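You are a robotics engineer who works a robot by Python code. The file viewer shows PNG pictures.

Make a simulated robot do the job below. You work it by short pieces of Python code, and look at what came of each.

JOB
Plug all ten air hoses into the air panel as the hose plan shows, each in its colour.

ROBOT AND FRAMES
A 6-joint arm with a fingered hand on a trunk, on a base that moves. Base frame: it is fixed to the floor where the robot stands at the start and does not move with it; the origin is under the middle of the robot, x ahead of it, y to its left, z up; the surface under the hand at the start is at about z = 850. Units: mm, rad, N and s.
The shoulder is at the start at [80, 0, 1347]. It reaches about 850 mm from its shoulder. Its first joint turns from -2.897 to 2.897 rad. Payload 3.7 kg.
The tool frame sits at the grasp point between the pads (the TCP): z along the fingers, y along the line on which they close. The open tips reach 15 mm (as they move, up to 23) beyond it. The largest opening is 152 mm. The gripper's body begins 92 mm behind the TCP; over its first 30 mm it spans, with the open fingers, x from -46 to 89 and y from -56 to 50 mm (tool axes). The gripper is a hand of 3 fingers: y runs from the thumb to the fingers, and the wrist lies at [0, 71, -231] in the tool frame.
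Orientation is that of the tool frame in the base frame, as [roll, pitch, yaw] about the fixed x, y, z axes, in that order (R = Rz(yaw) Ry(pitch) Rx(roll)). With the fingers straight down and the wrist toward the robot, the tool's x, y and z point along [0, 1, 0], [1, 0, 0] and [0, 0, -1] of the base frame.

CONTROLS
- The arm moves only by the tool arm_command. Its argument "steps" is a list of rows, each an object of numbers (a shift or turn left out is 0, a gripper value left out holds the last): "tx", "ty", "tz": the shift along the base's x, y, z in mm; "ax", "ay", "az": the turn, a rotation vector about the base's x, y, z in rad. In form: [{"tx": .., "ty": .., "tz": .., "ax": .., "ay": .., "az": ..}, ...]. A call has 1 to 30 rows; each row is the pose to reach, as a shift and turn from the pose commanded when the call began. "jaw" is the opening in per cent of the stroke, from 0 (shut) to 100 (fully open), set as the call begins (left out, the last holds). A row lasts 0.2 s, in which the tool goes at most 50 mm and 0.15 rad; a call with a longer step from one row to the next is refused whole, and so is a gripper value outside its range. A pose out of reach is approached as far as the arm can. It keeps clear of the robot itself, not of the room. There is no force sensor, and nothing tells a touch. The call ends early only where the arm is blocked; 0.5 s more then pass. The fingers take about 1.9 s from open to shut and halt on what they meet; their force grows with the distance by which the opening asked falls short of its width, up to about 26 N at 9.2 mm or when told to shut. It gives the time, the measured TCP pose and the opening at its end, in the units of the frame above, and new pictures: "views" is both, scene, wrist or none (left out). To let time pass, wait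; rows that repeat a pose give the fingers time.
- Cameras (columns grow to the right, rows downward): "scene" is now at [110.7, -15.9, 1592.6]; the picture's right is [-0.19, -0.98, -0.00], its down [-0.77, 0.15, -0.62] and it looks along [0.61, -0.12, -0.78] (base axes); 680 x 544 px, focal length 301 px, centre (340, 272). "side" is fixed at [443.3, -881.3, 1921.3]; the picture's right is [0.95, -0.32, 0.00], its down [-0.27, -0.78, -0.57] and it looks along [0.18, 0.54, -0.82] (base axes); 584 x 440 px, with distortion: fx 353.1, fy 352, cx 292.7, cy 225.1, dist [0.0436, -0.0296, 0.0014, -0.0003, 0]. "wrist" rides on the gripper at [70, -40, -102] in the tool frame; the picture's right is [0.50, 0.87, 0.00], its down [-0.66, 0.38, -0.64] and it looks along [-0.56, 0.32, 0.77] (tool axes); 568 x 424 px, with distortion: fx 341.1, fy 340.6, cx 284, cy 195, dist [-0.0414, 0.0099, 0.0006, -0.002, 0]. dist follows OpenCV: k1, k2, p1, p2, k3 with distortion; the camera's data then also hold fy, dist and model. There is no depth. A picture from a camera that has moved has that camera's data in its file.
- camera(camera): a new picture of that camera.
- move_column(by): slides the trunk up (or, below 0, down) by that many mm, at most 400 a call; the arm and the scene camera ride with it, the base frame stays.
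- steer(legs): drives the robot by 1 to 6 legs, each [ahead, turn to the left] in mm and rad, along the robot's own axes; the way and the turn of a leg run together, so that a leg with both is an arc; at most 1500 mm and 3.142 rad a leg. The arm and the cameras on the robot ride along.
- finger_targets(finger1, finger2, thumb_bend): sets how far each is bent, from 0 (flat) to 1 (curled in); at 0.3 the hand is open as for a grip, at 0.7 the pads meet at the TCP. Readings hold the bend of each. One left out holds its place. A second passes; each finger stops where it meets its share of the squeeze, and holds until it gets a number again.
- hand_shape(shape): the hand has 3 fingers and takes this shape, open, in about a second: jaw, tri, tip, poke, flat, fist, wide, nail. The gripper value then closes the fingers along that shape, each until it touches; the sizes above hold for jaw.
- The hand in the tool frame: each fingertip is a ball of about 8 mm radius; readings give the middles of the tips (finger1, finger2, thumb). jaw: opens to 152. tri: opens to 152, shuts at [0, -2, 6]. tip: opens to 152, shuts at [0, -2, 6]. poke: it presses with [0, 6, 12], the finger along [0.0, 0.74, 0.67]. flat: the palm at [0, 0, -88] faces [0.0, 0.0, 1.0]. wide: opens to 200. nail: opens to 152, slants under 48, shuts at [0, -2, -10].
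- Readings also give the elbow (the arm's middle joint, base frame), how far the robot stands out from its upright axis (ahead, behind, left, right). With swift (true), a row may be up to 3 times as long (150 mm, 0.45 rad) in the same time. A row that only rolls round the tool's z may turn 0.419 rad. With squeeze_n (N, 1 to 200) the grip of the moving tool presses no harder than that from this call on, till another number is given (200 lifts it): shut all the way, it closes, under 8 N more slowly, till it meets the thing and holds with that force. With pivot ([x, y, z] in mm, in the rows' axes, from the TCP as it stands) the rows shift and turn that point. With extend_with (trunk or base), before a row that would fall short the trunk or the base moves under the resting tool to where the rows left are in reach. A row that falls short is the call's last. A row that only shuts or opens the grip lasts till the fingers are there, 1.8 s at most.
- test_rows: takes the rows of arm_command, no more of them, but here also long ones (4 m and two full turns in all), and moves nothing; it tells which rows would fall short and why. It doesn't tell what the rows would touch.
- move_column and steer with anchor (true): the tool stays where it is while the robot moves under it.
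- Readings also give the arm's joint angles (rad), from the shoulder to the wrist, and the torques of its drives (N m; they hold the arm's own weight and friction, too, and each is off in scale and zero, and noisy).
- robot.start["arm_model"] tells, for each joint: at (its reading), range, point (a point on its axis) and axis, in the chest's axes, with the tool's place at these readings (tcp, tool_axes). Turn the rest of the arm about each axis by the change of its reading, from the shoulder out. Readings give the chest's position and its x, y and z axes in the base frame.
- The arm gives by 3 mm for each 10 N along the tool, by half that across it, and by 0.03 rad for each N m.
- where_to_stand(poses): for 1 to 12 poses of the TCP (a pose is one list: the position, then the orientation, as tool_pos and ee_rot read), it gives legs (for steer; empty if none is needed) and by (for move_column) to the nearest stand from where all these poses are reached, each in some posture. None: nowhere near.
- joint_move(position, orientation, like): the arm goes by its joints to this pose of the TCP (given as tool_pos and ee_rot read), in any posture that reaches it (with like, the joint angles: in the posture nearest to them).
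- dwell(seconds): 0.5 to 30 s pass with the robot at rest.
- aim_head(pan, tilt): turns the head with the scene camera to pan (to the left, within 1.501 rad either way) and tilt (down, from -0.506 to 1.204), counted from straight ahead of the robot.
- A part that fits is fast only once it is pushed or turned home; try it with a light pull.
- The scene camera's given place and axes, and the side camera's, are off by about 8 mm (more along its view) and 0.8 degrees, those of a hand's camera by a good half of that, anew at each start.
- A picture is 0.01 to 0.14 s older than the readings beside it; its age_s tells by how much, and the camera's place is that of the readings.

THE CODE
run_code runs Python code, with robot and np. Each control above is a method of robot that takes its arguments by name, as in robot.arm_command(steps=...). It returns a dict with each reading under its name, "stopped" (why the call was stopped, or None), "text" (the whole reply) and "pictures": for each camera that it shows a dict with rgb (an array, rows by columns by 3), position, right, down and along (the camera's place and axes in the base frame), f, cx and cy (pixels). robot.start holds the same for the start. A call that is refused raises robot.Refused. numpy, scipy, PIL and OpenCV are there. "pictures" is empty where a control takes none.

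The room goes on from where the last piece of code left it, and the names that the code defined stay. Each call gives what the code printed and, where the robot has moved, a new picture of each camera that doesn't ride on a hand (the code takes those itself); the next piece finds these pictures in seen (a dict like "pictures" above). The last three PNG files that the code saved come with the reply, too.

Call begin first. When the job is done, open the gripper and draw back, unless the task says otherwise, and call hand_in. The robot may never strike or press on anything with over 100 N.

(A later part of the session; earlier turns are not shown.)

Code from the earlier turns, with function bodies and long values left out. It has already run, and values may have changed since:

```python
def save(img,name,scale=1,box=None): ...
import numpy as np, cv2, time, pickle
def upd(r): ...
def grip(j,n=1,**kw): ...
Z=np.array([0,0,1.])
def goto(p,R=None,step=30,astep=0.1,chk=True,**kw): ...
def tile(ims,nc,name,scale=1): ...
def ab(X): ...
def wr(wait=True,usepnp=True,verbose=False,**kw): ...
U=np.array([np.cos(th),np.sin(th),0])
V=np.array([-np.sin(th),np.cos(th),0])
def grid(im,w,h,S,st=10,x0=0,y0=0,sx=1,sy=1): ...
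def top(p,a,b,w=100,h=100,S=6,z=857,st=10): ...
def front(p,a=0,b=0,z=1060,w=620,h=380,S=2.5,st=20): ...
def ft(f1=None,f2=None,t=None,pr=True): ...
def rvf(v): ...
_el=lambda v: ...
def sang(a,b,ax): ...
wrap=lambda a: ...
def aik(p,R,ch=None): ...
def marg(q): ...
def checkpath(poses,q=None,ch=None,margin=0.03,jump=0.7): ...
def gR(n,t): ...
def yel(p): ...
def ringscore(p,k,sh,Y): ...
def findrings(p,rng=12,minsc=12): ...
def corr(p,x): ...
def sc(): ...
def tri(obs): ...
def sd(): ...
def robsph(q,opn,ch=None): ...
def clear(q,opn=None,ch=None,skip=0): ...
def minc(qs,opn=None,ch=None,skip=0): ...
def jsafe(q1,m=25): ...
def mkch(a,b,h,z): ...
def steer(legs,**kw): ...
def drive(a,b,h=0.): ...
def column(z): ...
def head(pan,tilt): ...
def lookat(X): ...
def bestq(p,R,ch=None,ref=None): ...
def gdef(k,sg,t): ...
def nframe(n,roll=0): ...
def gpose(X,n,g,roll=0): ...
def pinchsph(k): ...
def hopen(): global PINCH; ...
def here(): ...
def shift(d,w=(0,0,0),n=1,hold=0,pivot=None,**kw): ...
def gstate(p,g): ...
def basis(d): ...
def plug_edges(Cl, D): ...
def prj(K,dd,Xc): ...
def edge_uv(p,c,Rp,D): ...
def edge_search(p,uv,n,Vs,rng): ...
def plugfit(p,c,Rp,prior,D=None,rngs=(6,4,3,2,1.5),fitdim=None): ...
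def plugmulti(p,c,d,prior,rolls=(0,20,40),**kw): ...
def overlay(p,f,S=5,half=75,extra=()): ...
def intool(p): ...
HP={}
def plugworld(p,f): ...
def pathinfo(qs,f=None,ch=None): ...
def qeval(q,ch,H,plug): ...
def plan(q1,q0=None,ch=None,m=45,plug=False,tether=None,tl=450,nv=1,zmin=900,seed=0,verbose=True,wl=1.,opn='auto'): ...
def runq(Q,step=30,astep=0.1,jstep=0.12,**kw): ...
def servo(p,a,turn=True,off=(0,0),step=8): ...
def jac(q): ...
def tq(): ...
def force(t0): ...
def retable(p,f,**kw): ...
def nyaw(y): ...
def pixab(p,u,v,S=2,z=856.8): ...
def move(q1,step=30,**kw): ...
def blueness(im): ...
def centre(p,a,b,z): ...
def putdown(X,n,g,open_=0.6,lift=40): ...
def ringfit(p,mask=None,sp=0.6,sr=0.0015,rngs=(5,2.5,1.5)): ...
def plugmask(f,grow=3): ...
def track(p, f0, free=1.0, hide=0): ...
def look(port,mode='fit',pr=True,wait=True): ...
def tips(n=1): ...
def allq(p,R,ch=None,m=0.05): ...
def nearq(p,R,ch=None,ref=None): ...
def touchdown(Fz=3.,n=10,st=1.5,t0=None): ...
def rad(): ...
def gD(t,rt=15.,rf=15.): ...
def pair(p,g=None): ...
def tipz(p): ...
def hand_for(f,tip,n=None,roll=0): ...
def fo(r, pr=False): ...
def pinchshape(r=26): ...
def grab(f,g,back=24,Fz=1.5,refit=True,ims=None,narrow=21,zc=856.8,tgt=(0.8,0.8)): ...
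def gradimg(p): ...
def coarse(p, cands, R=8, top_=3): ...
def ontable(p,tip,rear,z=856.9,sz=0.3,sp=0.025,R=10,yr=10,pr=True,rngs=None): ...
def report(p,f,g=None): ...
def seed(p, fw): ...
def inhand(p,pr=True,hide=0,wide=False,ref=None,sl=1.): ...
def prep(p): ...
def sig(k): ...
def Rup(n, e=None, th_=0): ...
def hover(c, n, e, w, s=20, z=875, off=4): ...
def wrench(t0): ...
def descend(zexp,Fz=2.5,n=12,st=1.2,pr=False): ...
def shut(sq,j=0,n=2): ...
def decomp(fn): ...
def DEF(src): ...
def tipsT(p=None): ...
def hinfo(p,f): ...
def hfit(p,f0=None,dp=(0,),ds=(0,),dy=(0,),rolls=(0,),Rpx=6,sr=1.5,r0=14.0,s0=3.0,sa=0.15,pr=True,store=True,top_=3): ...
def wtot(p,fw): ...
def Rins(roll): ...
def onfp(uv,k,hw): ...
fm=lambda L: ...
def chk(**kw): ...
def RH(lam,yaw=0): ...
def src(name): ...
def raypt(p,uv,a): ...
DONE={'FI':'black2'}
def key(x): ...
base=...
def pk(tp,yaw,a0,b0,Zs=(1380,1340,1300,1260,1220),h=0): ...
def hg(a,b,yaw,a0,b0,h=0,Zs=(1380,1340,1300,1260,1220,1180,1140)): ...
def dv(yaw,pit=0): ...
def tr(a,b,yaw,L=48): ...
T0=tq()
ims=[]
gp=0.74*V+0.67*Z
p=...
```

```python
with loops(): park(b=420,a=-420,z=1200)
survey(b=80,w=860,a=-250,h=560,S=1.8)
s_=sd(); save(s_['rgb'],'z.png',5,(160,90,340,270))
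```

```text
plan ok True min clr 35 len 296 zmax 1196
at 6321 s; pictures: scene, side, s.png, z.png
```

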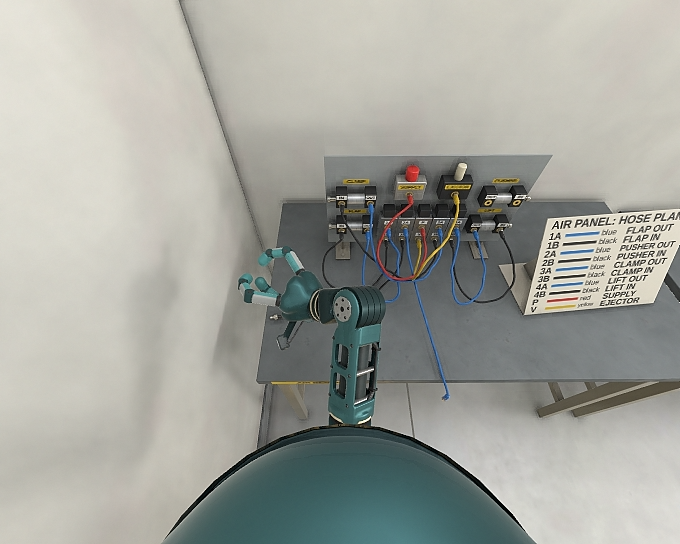

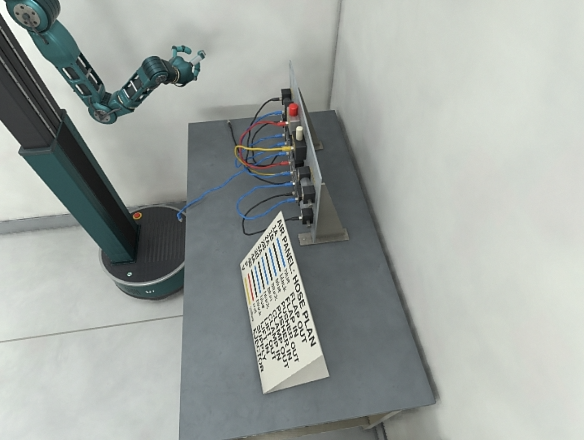

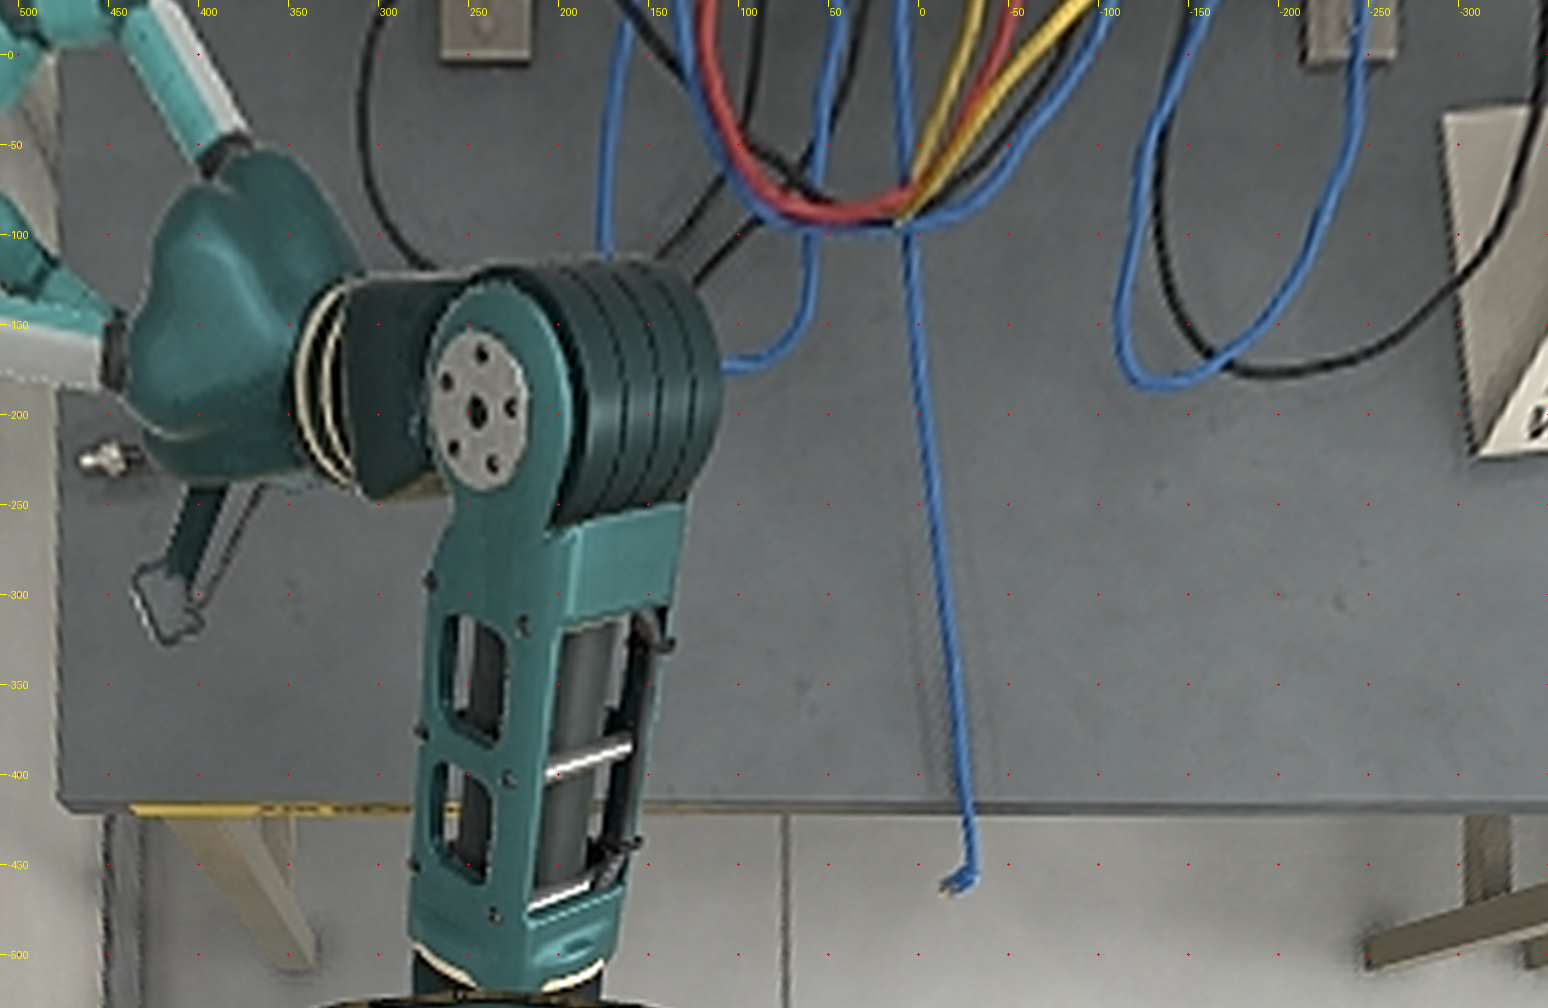

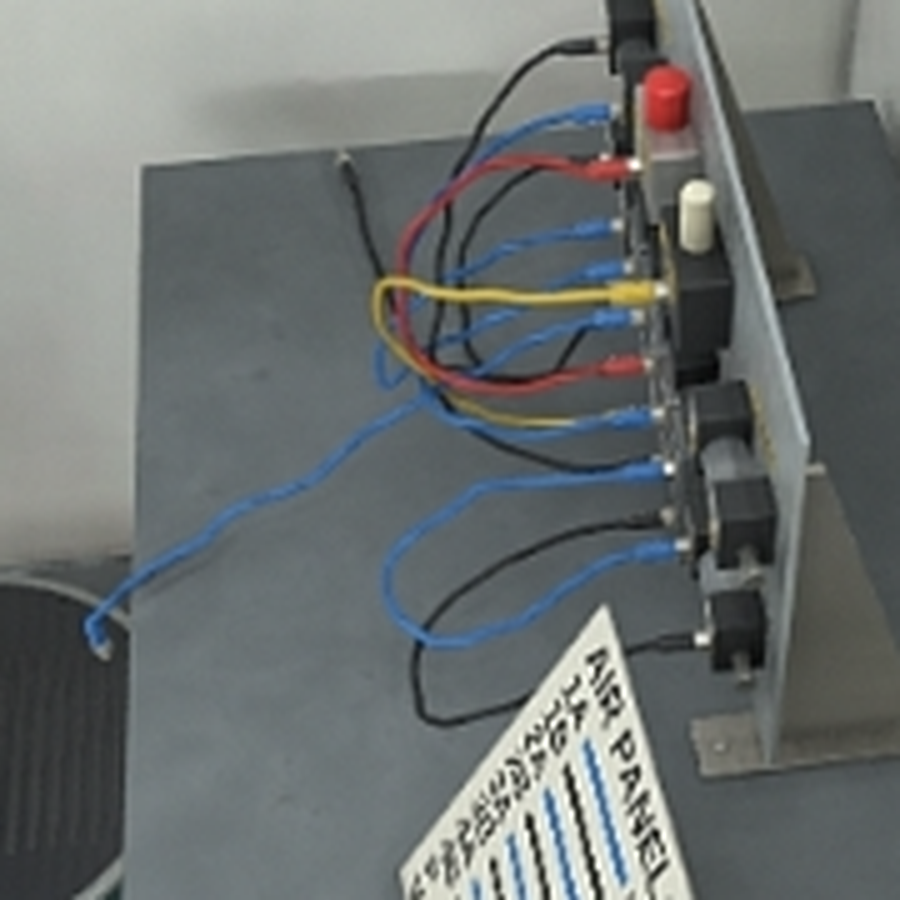

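```python
for (a,b,y) in [(-363,-238,-118),(-372,-225,-130),(-345,-250,-105)]:
    print(a,b,y); picksearch(*tr(a,b,y),As=(-820,-790,-760,-730,-700,-660),Bs=(-100,-170,-250),Zs=(1467,1420),gs='B',top_=5)
for ro in (-25,-10,0,10):
    print(ro,[ (b0,a0,float(np.round(insmarg('PO',ro,mkch(a0,b0,0,1467)),2))) for b0 in (-100,-170,-250) for a0 in (-780,-760)])
print(nomclr('PO',list(DONE),rolls=(-30,-20,-10,0,10,20)))
pts=[(-392,-22,-174),(-392,-22,-174,890),(-385,-40,-165,935),(-360,-110,-140,935),(-328,-162,-118,935),(-326,-165,-118,892),(-305,-128,-118,856)]
o=hosestand(pts,bs=(-100,-170,-250),As=(-840,-820,-790,-760,-730),Zs=(1467,))
```

```text
-363 -238 -118
(40.0, 'B', -700, -250, 0, 1467, 0.29, 'card', 115)
(40.0, 'B', -730, -250, 0, 1467, 0.31, 'card', 115)
(40.0, 'B', -760, -250, 0, 1467, 0.33, 'card', 115)
(40.0, 'B', -790, -170, 0, 1467, 0.23, 'card', 115)
(40.0, 'B', -790, -250, 0, 1467, 0.35, 'card', 115)
-372 -225 -130
(40.0, 'B', -700, -170, 0, 1467, 0.26, 'card', 121)
(40.0, 'B', -700, -250, 0, 1467, 0.24, 'card', 121)
(40.0, 'B', -700, -250, 0, 1420, 0.24, 'card', 121)
(40.0, 'B', -730, -170, 0, 1467, 0.29, 'card', 121)
(40.0, 'B', -730, -250, 0, 1467, 0.33, 'card', 121)
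-345 -250 -105
(40.0, 'B', -790, -250, 0, 1467, 0.23, 'card', 107)
(40.0, 'B', -820, -250, 0, 1467, 0.28, 'card', 107)
(39.1, 'B', -760, -250, 0, 1467, 0.19, 'card', 107)
(39.1, 'B', -820, -170, 0, 1467, 0.19, 'card', 107)
(36.4, 'B', -730, -250, 0, 1467, 0.16, 'card', 107)
-25 [(-100, -780, 0.22), (-100, -760, 0.18), (-170, -780, 0.18), (-170, -760, 0.14), (-250, -780, -1.0), (-250, -760, 0.12)]
-10 [(-100, -780, 0.17), (-100, -760, 0.12), (-170, -780, 0.15), (-170, -760, 0.1), (-250, -780, 0.16), (-250, -760, 0.1)]
0 [(-100, -780, 0.16), (-100, -760, 0.1), (-170, -780, 0.15), (-170, -760, 0.09), (-250, -780, 0.16), (-250, -760, 0.11)]
10 [(-100, -780, 0.16), (-100, -760, 0.1), (-170, -780, 0.16), (-170, -760, 0.11), (-250, -780, 0.19), (-250, -760, 0.14)]
PO ['-30: 43(EJ f0.2)/30', '-20: 39(EJ f0.2)/27', '-10: 35(EJ f0.2)/29', '0: 28(LO f2.0)/35', '10: 26(LO f2.0)/36', '20: 30(LO f2.0)/38']
None
[(-7, -820, -100, 1467, 0, 1), (-4, -840, -170, 1467, 0, 1), (-4, -840, -100, 1467, 2, 1), (-4, -820, -170, 1467, 0, 1), (-4, -820, -100, 1467, 2, 1), (-4, -790, -170, 1467, 0, 1), (-4, -790, -100, 1467, 2, 1), (-2, -840, -170, 1467, 2, 1)]
at 6321 s; pictures: none, as the robot has not moved
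```

```python
with loops(): gostand(-812,-190,1467)
print(base())
o=hosestand(pts,As=(round(base()[0]),),Zs=(1467,))
k,sg=o[0][4:6]
with loops(): p=hoseat(-392,-22,-174,k,sg)
save(p['rgb'],'b.png',1.3)
```

```text
plan ok True min clr 153 len 219 zmax 1197 
base [-1198.889    17.54     -0.495  1465.9  ]
base [-809.607 -192.348   -0.004 1466.5  ]
(np.float64(-809.6068404791569), np.float64(-192.3482823461583), np.float64(-0.0037003857895800962), np.float64(1466.5))
[(6, -810, -192, 1467, 2, 1), (89, -810, -192, 1467, 2, -1)]
plan ok True min clr 40 len 238 zmax 1064
at 6349 s; pictures: scene, side, a.png, b.png
```

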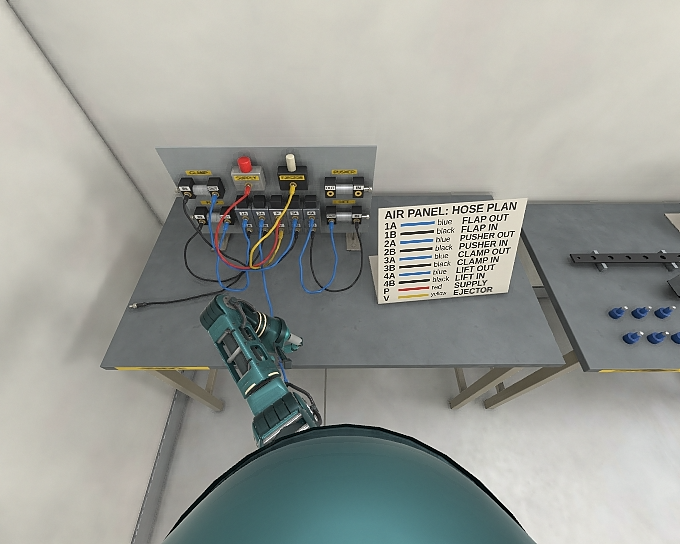

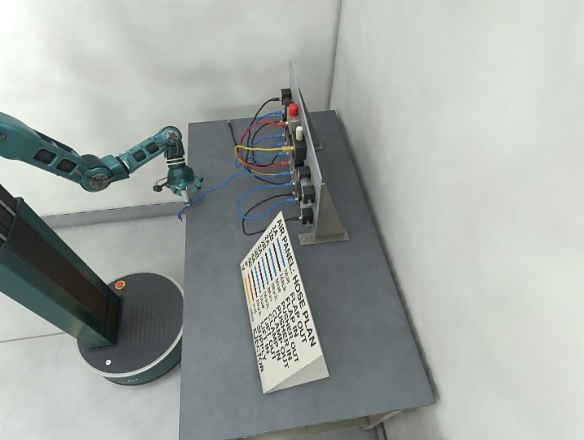

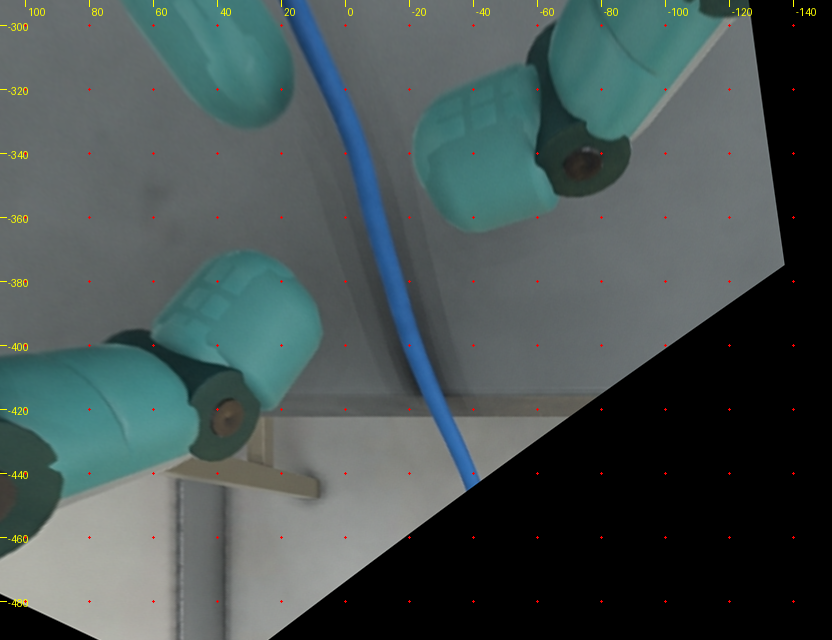

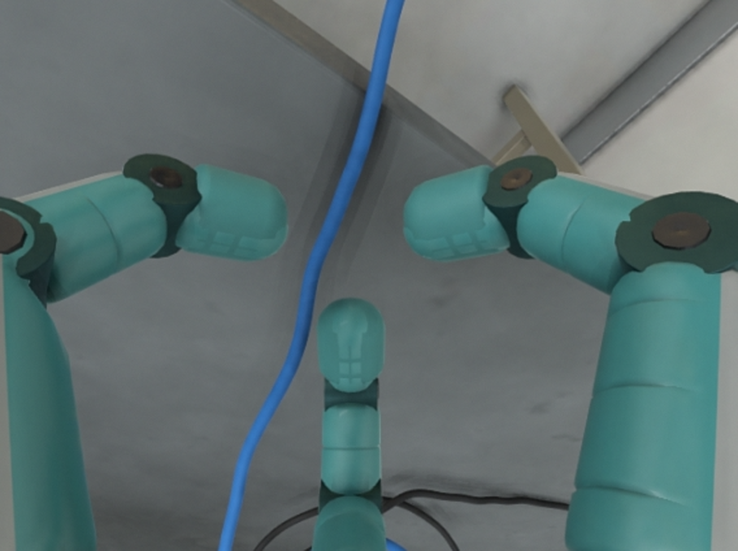

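```python
hosegrab(-395,-20.5,-168)
p1=wr(usepnp=False)
hosepath([(-395,-22,-168,890),(-385,-40,-162,935)])
p2=wr(usepnp=False); tile([p1['rgb'],p2['rgb']],2,'b.png',1.0); zoomside()
```

```text
touch at cmd z 845.4 [ 0.5  0.2 -5. ]
opening 3.1 [[9.5, 6.2, -9.0], [-7.7, 5.2, -9.0], [-1.1, -11.1, -8.9]]
opening 3.8
lean 9
at 6363 s; pictures: scene, side, b.png, z.png
```

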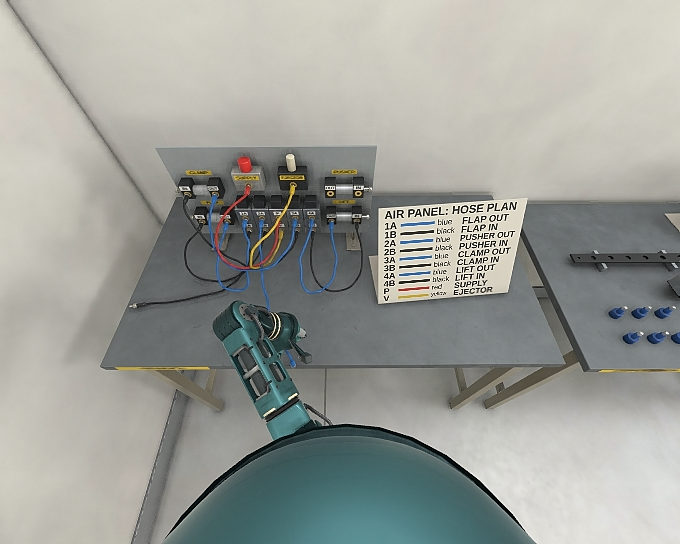

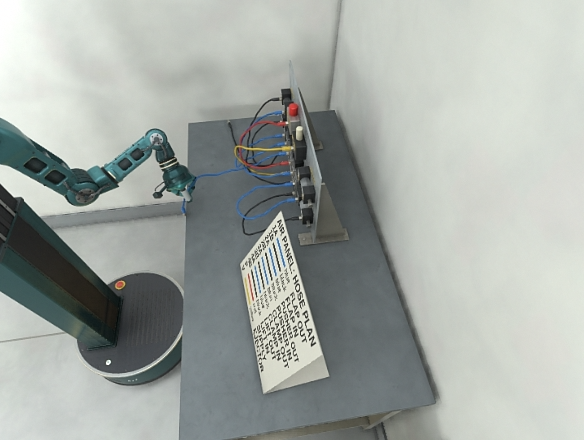

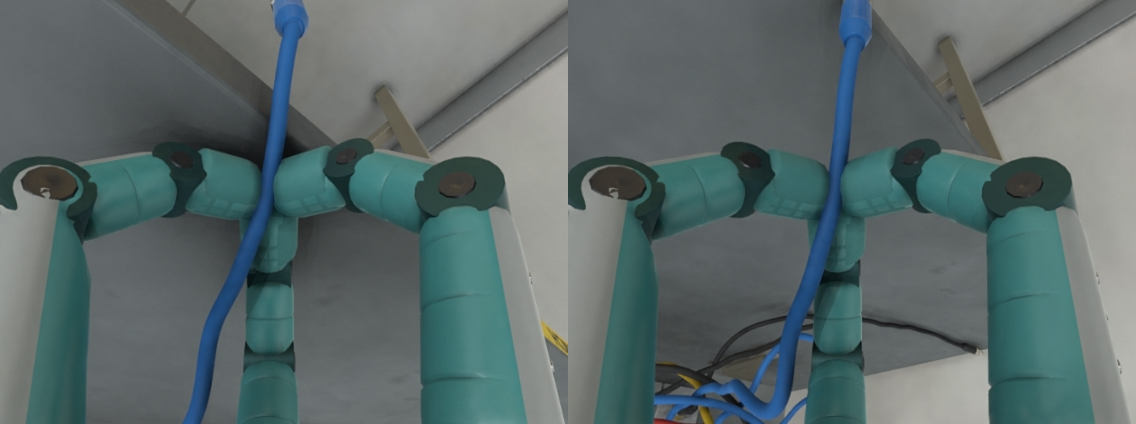

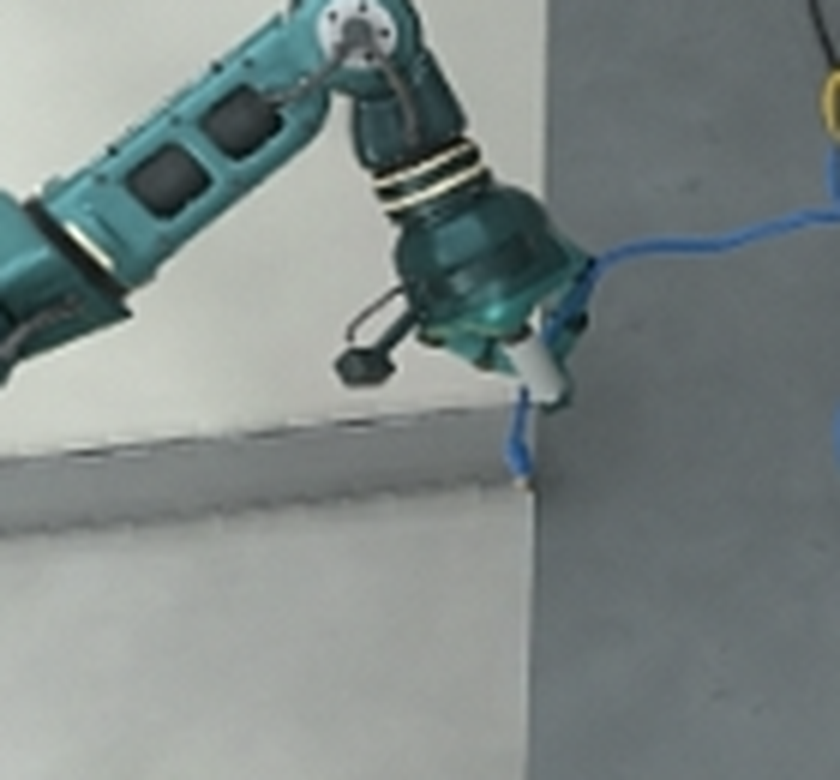

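```python
hosepath([(-380,-48,-158,955),(-355,-110,-140,950),(-326,-160,-122,945)])
p1=wr(usepnp=False); save(p1['rgb'],'b.png',1.2); zoomside()
```

```text
lean 9
at 6368 s; pictures: scene, side, b.png, z.png
```

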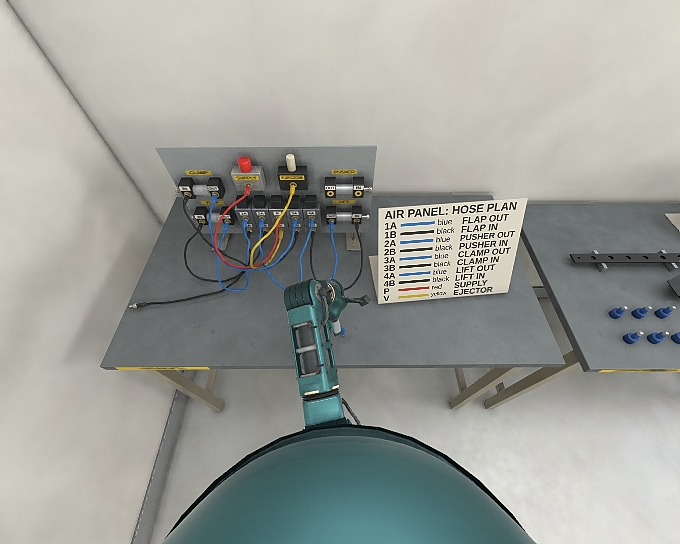

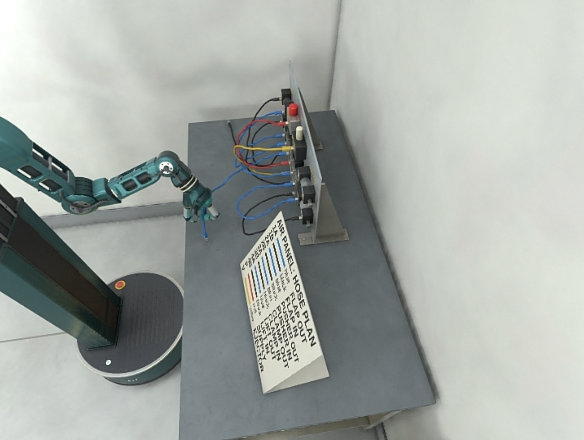

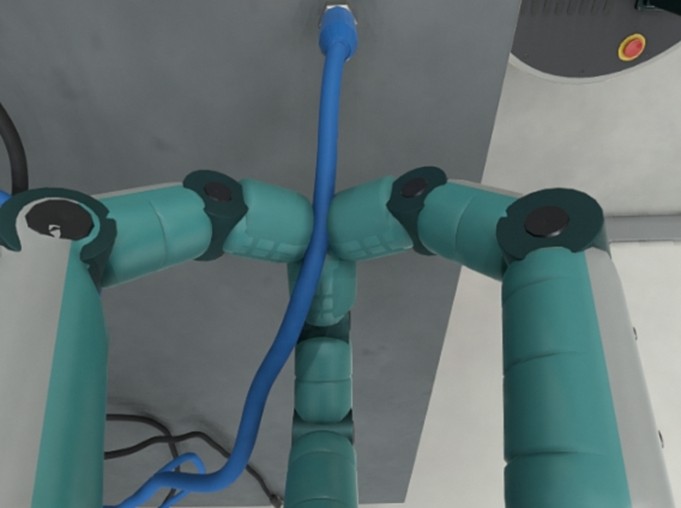

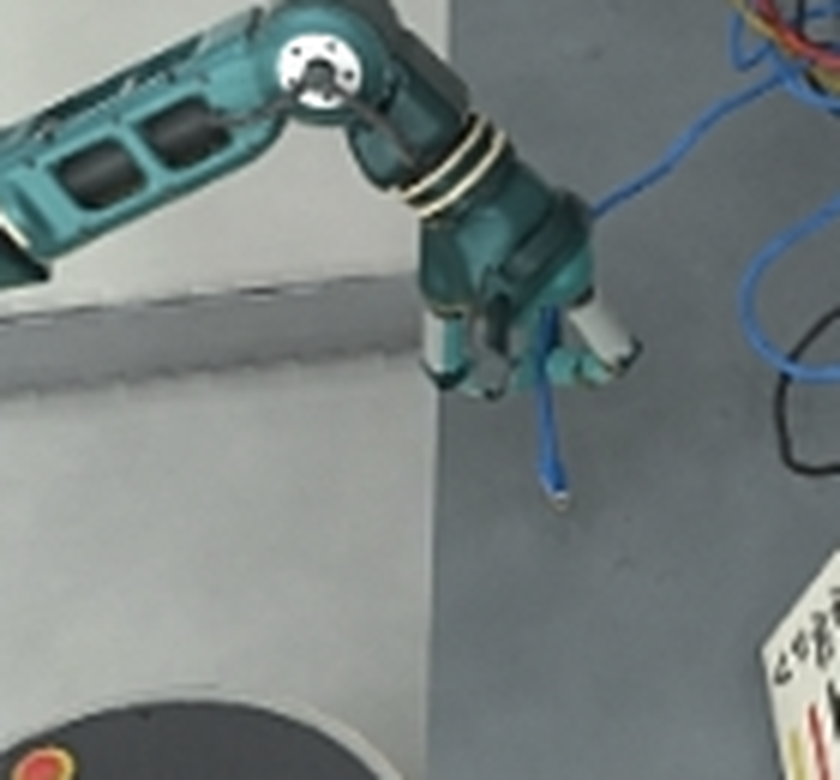

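```python
hosepath([(-322,-154,-122,915),(-306,-130,-122,858)],step=8)
p1=wr(usepnp=False)
grip(24); upd(robot.dwell(seconds=0.8)); p2=wr(usepnp=False)
tile([p1['rgb'],p2['rgb']],2,'b.png',1.0); zoomside()
```

```text
lean 0
at 6375 s; pictures: scene, side, b.png, z.png
```

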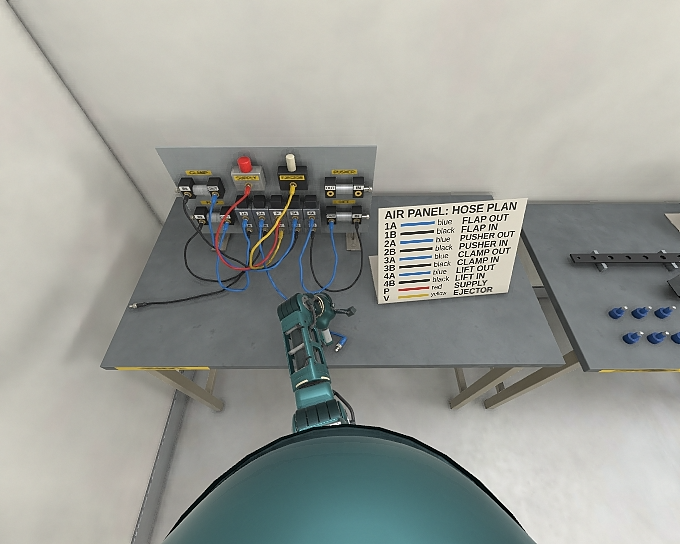

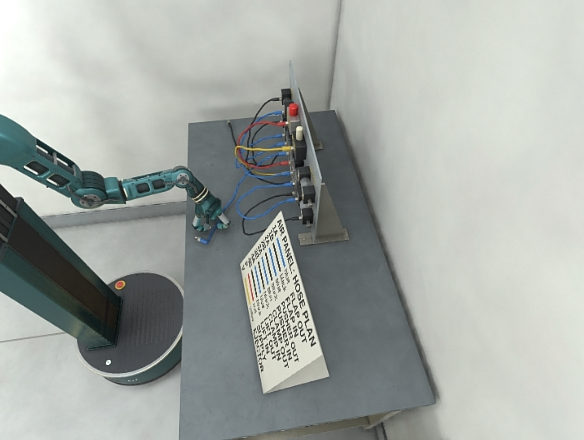

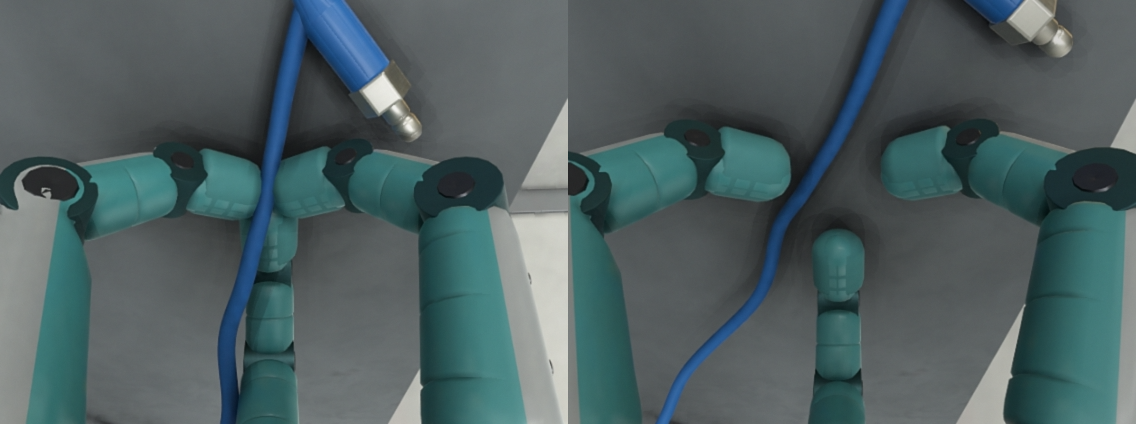

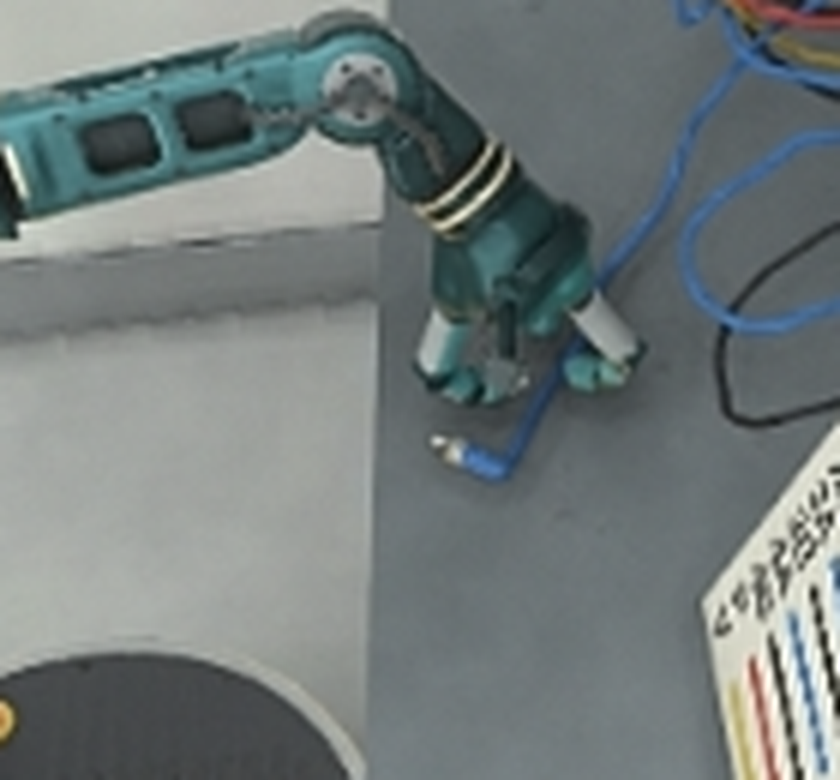

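```python
shift((0,0,50),n=4,hold=1)
X,R=hoseposes(-335,-165,-130,*HP['hk'])[0]; goto(X,R,hold=1)
p=wr(usepnp=False); save(top(p,-340,-165,260,200,3.2,z=855,st=20),'a.png',1); save(p['rgb'],'b.png',1.2)
```

```text
at 6378 s; pictures: scene, side, a.png, b.png
```

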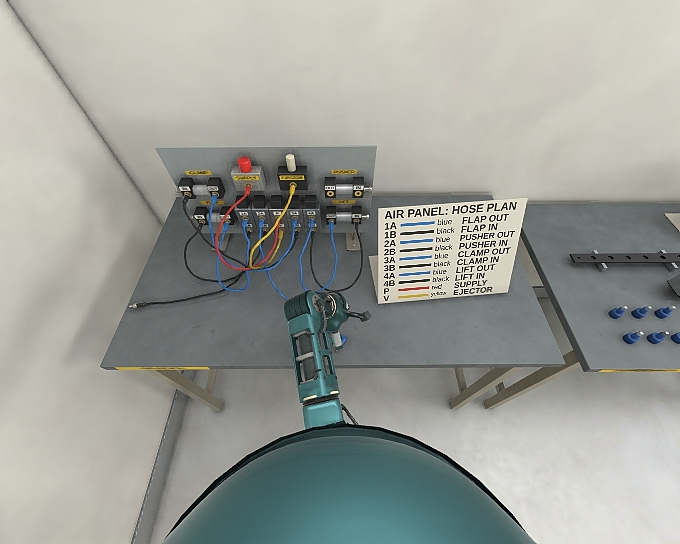

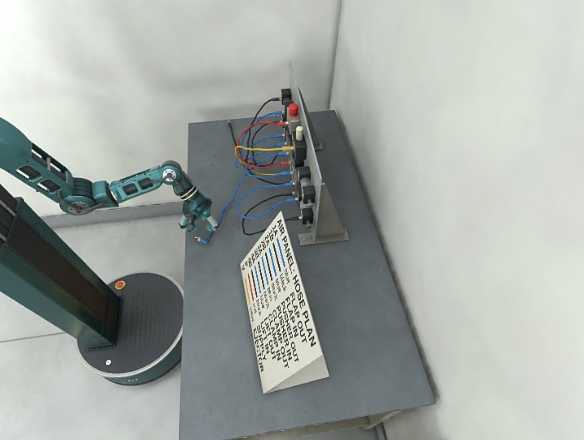

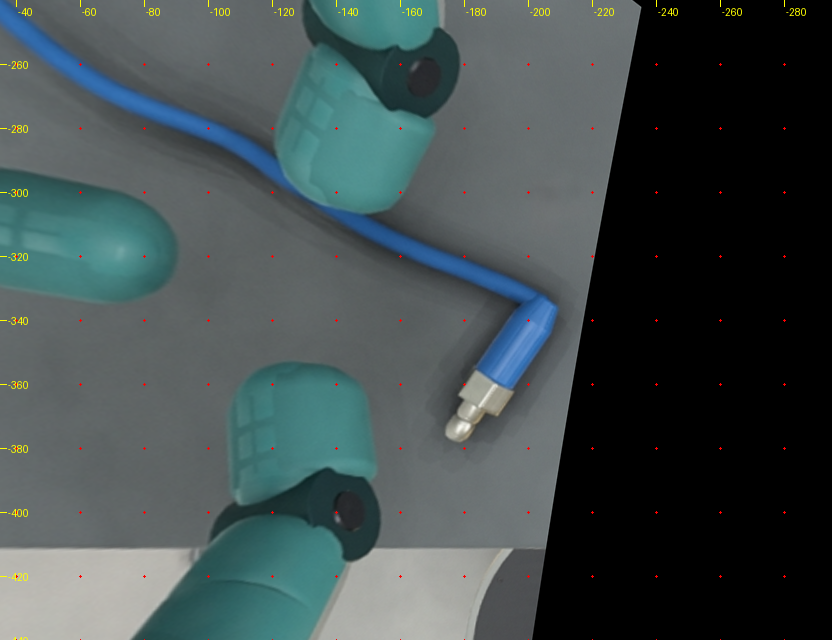

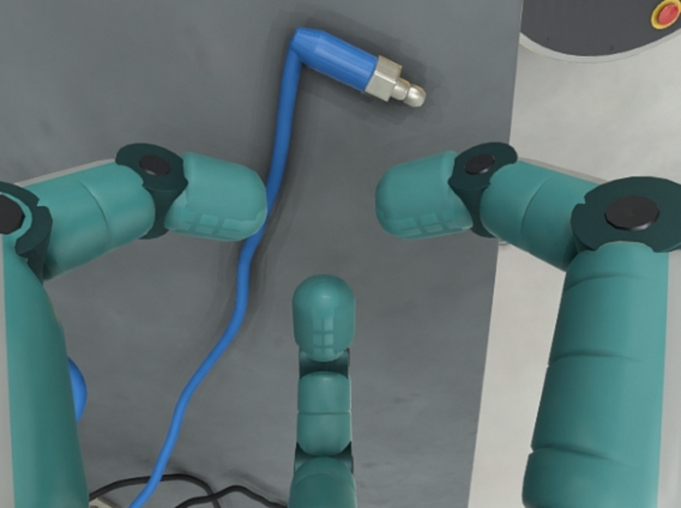

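```python
X,R=hoseposes(-317,-161,-112,*HP['hk'])[0]; goto(X,R)
hosegrab(-317,-161,-112)
hosepath([(-317,-161,-112,890),(-322,-172,-114,922),(-334,-196,-118,922)])
p1=wr(usepnp=False); save(p1['rgb'],'b.png',1.2); zoomside()
```

```text
touch at cmd z 855.0 [ 2.1 -0.1 -5.1]
opening 0.2 [[5.6, 3.4, -8.0], [-5.3, 2.7, -7.8], [0.2, -6.4, -9.3]]
opening 0.2
lean 0
at 6390 s; pictures: scene, side, b.png, z.png
```

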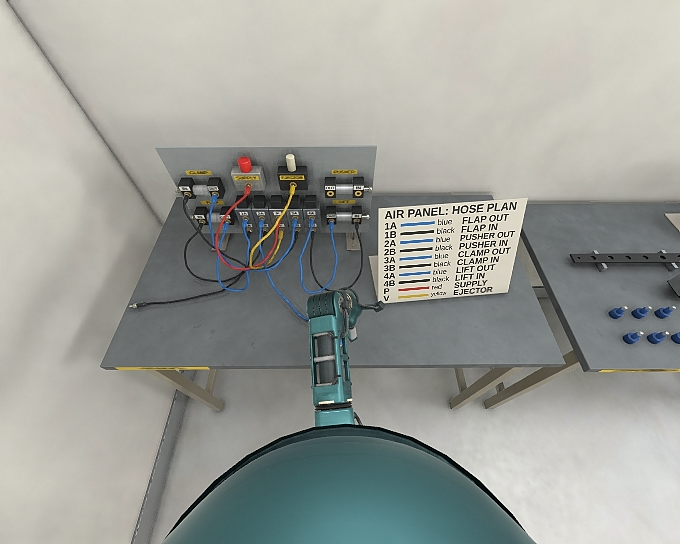

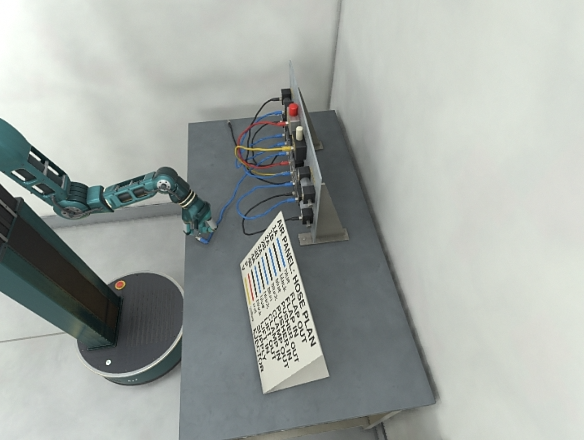

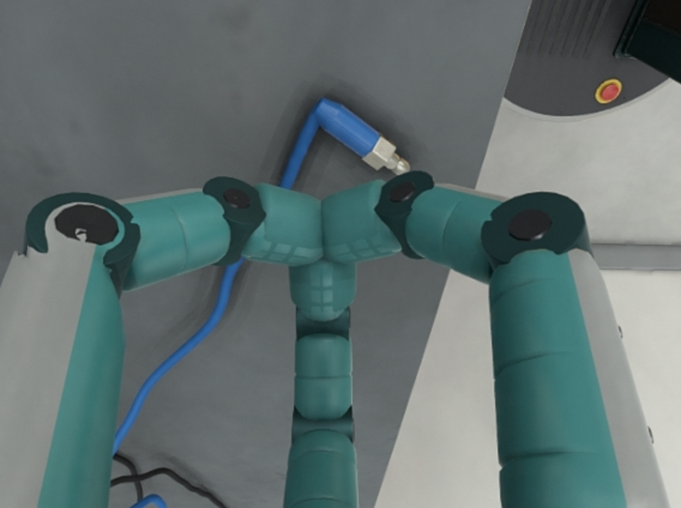

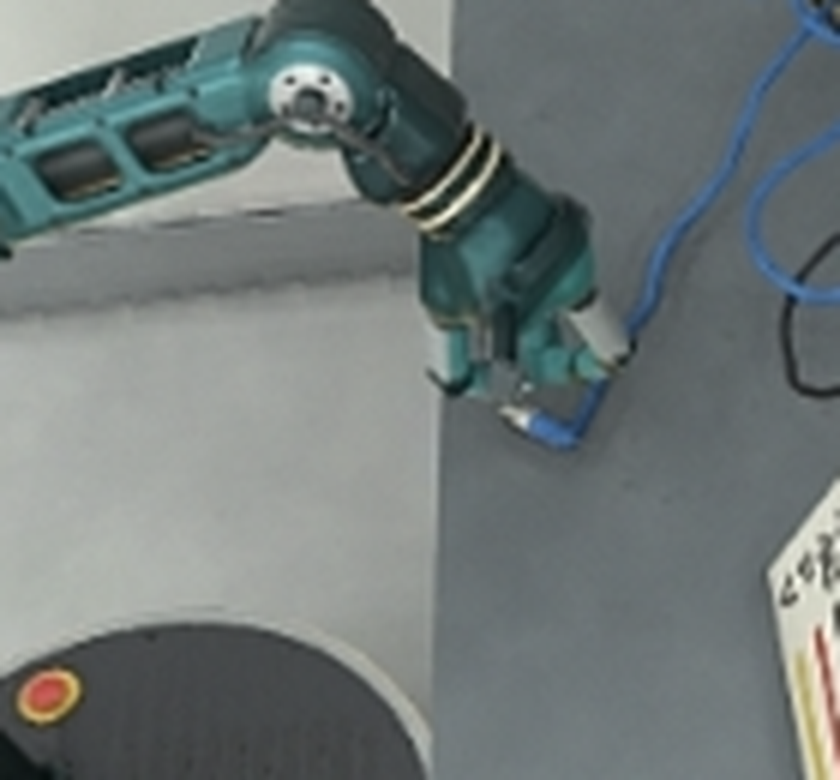

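```python
grip(27); X,R=hoseposes(-322,-160,-114,*HP['hk'],zs=(885,))[0]; goto(X,R,hold=1)
p=wr(usepnp=False); save(top(p,-330,-165,200,160,4,z=854,st=10),'a.png',1)
T=tipsT(p); print([ab(p['tp']+p['tR']@t).round() for t in T])
```

```text
[array([-347., -176.,  897.]), array([-326., -130.,  897.]), array([-297., -171.,  897.])]
at 6395 s; pictures: scene, side, a.png
```

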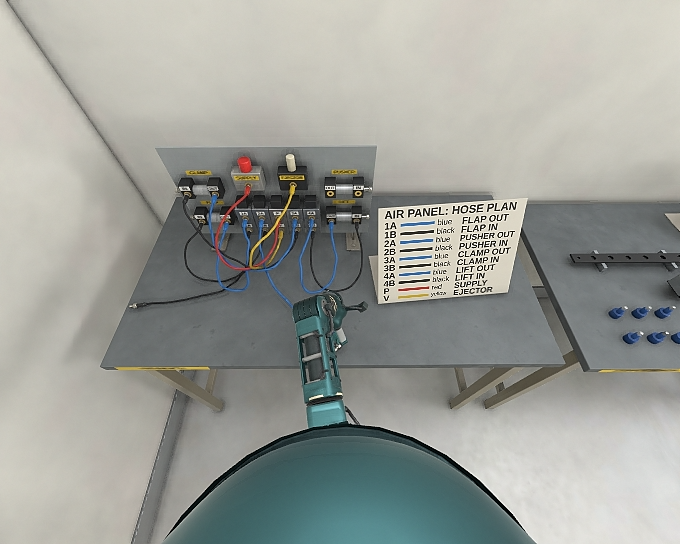

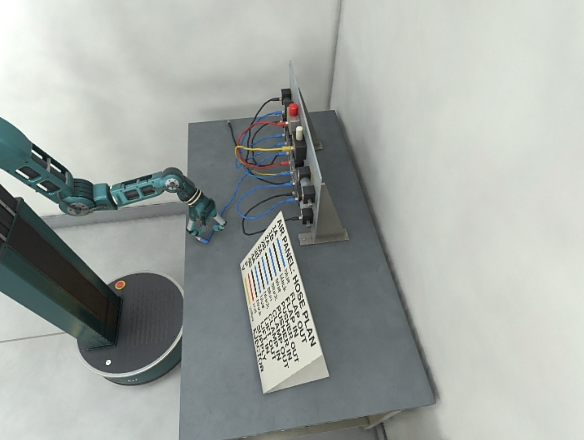

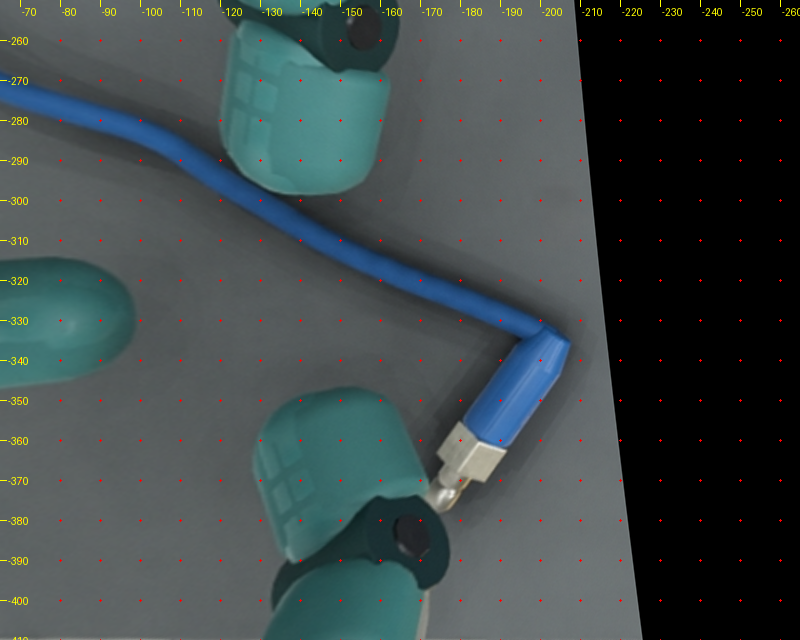

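```python
pts=[(-317,-158,-113),(-317,-158,-113,890),(-322,-170,-114,922),(-334,-196,-118,922),(-334,-198,-118,890),(-316,-162,-118,856)]
o=hosestand(pts,As=(round(base()[0]),-780,-750),Zs=(1467,),pr=False); print(o)
```

```text
[(-10, -809, -192, 1467, 0, -1), (-10, -809, -192, 1467, 0, 1), (-10, -809, -192, 1467, 1, -1), (-10, -809, -192, 1467, 2, 1), (-8, -780, -192, 1467, 0, -1), (-8, -780, -192, 1467, 0, 1), (-8, -780, -192, 1467, 1, -1), (-8, -780, -192, 1467, 2, 1), (-7, -750, -192, 1467, 0, -1), (-7, -750, -192, 1467, 1, -1), (-7, -750, -192, 1467, 2, 1), (-6, -750, -192, 1467, 0, 1)]
at 6395 s; pictures: none, as the robot has not moved
```

```python
grip(24)
with loops(): p=hoseat(-316,-156,-113,0,-1)
T=tipsT(p); print([ab(p['tp']+p['tR']@t).round() for t in T])
```

```text
plan ok True min clr 38 len 63 zmax 931 
[array([-338., -148.,  915.]), array([-293., -143.,  915.]), array([-310., -184.,  915.])]
at 6400 s; pictures: scene, side, a.png
```

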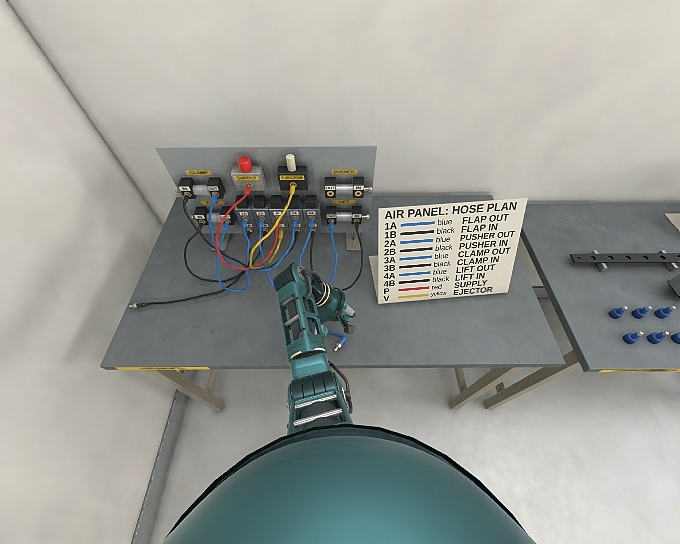

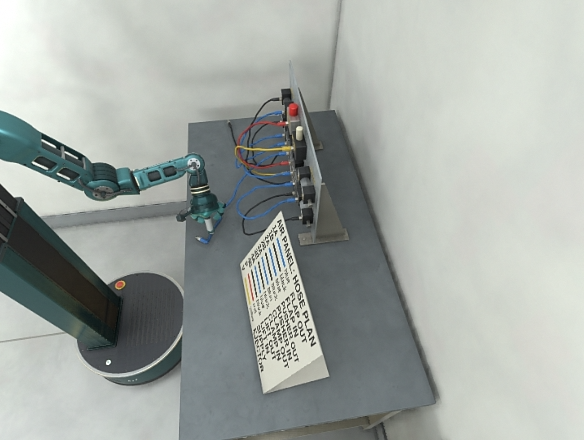

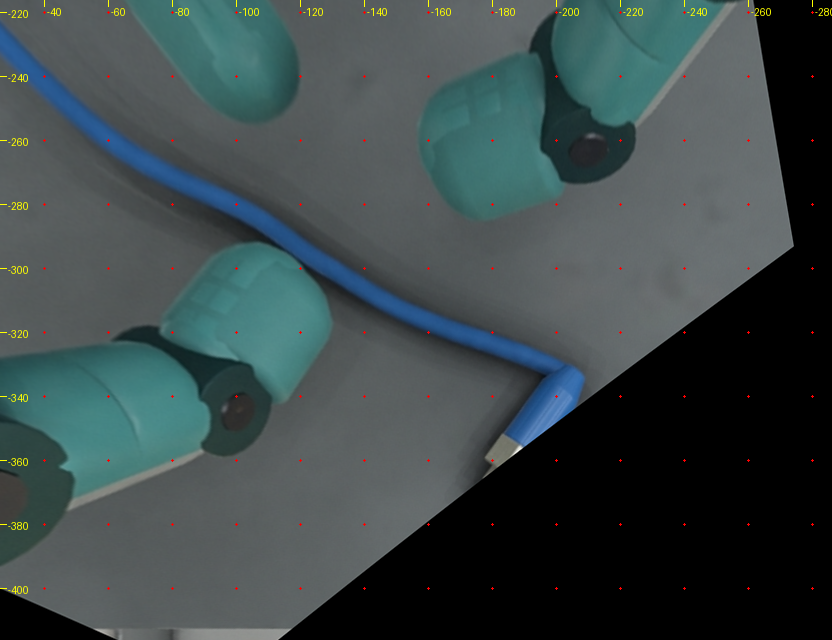

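```python
hosegrab(-315,-158,-113)
hosepath([(-315,-158,-113,890),(-322,-170,-114,922),(-334,-196,-118,922)])
p1=wr(usepnp=False); save(p1['rgb'],'b.png',1.2); zoomside()
```

```text
touch at cmd z 846.6 [ 0.4 -0.1 -3.9]
opening 3.0 [[10.0, 6.2, -8.0], [-8.0, 5.4, -7.9], [0.1, -11.4, -9.2]]
opening 3.0
lean 0
at 6412 s; pictures: scene, side, b.png, z.png
```

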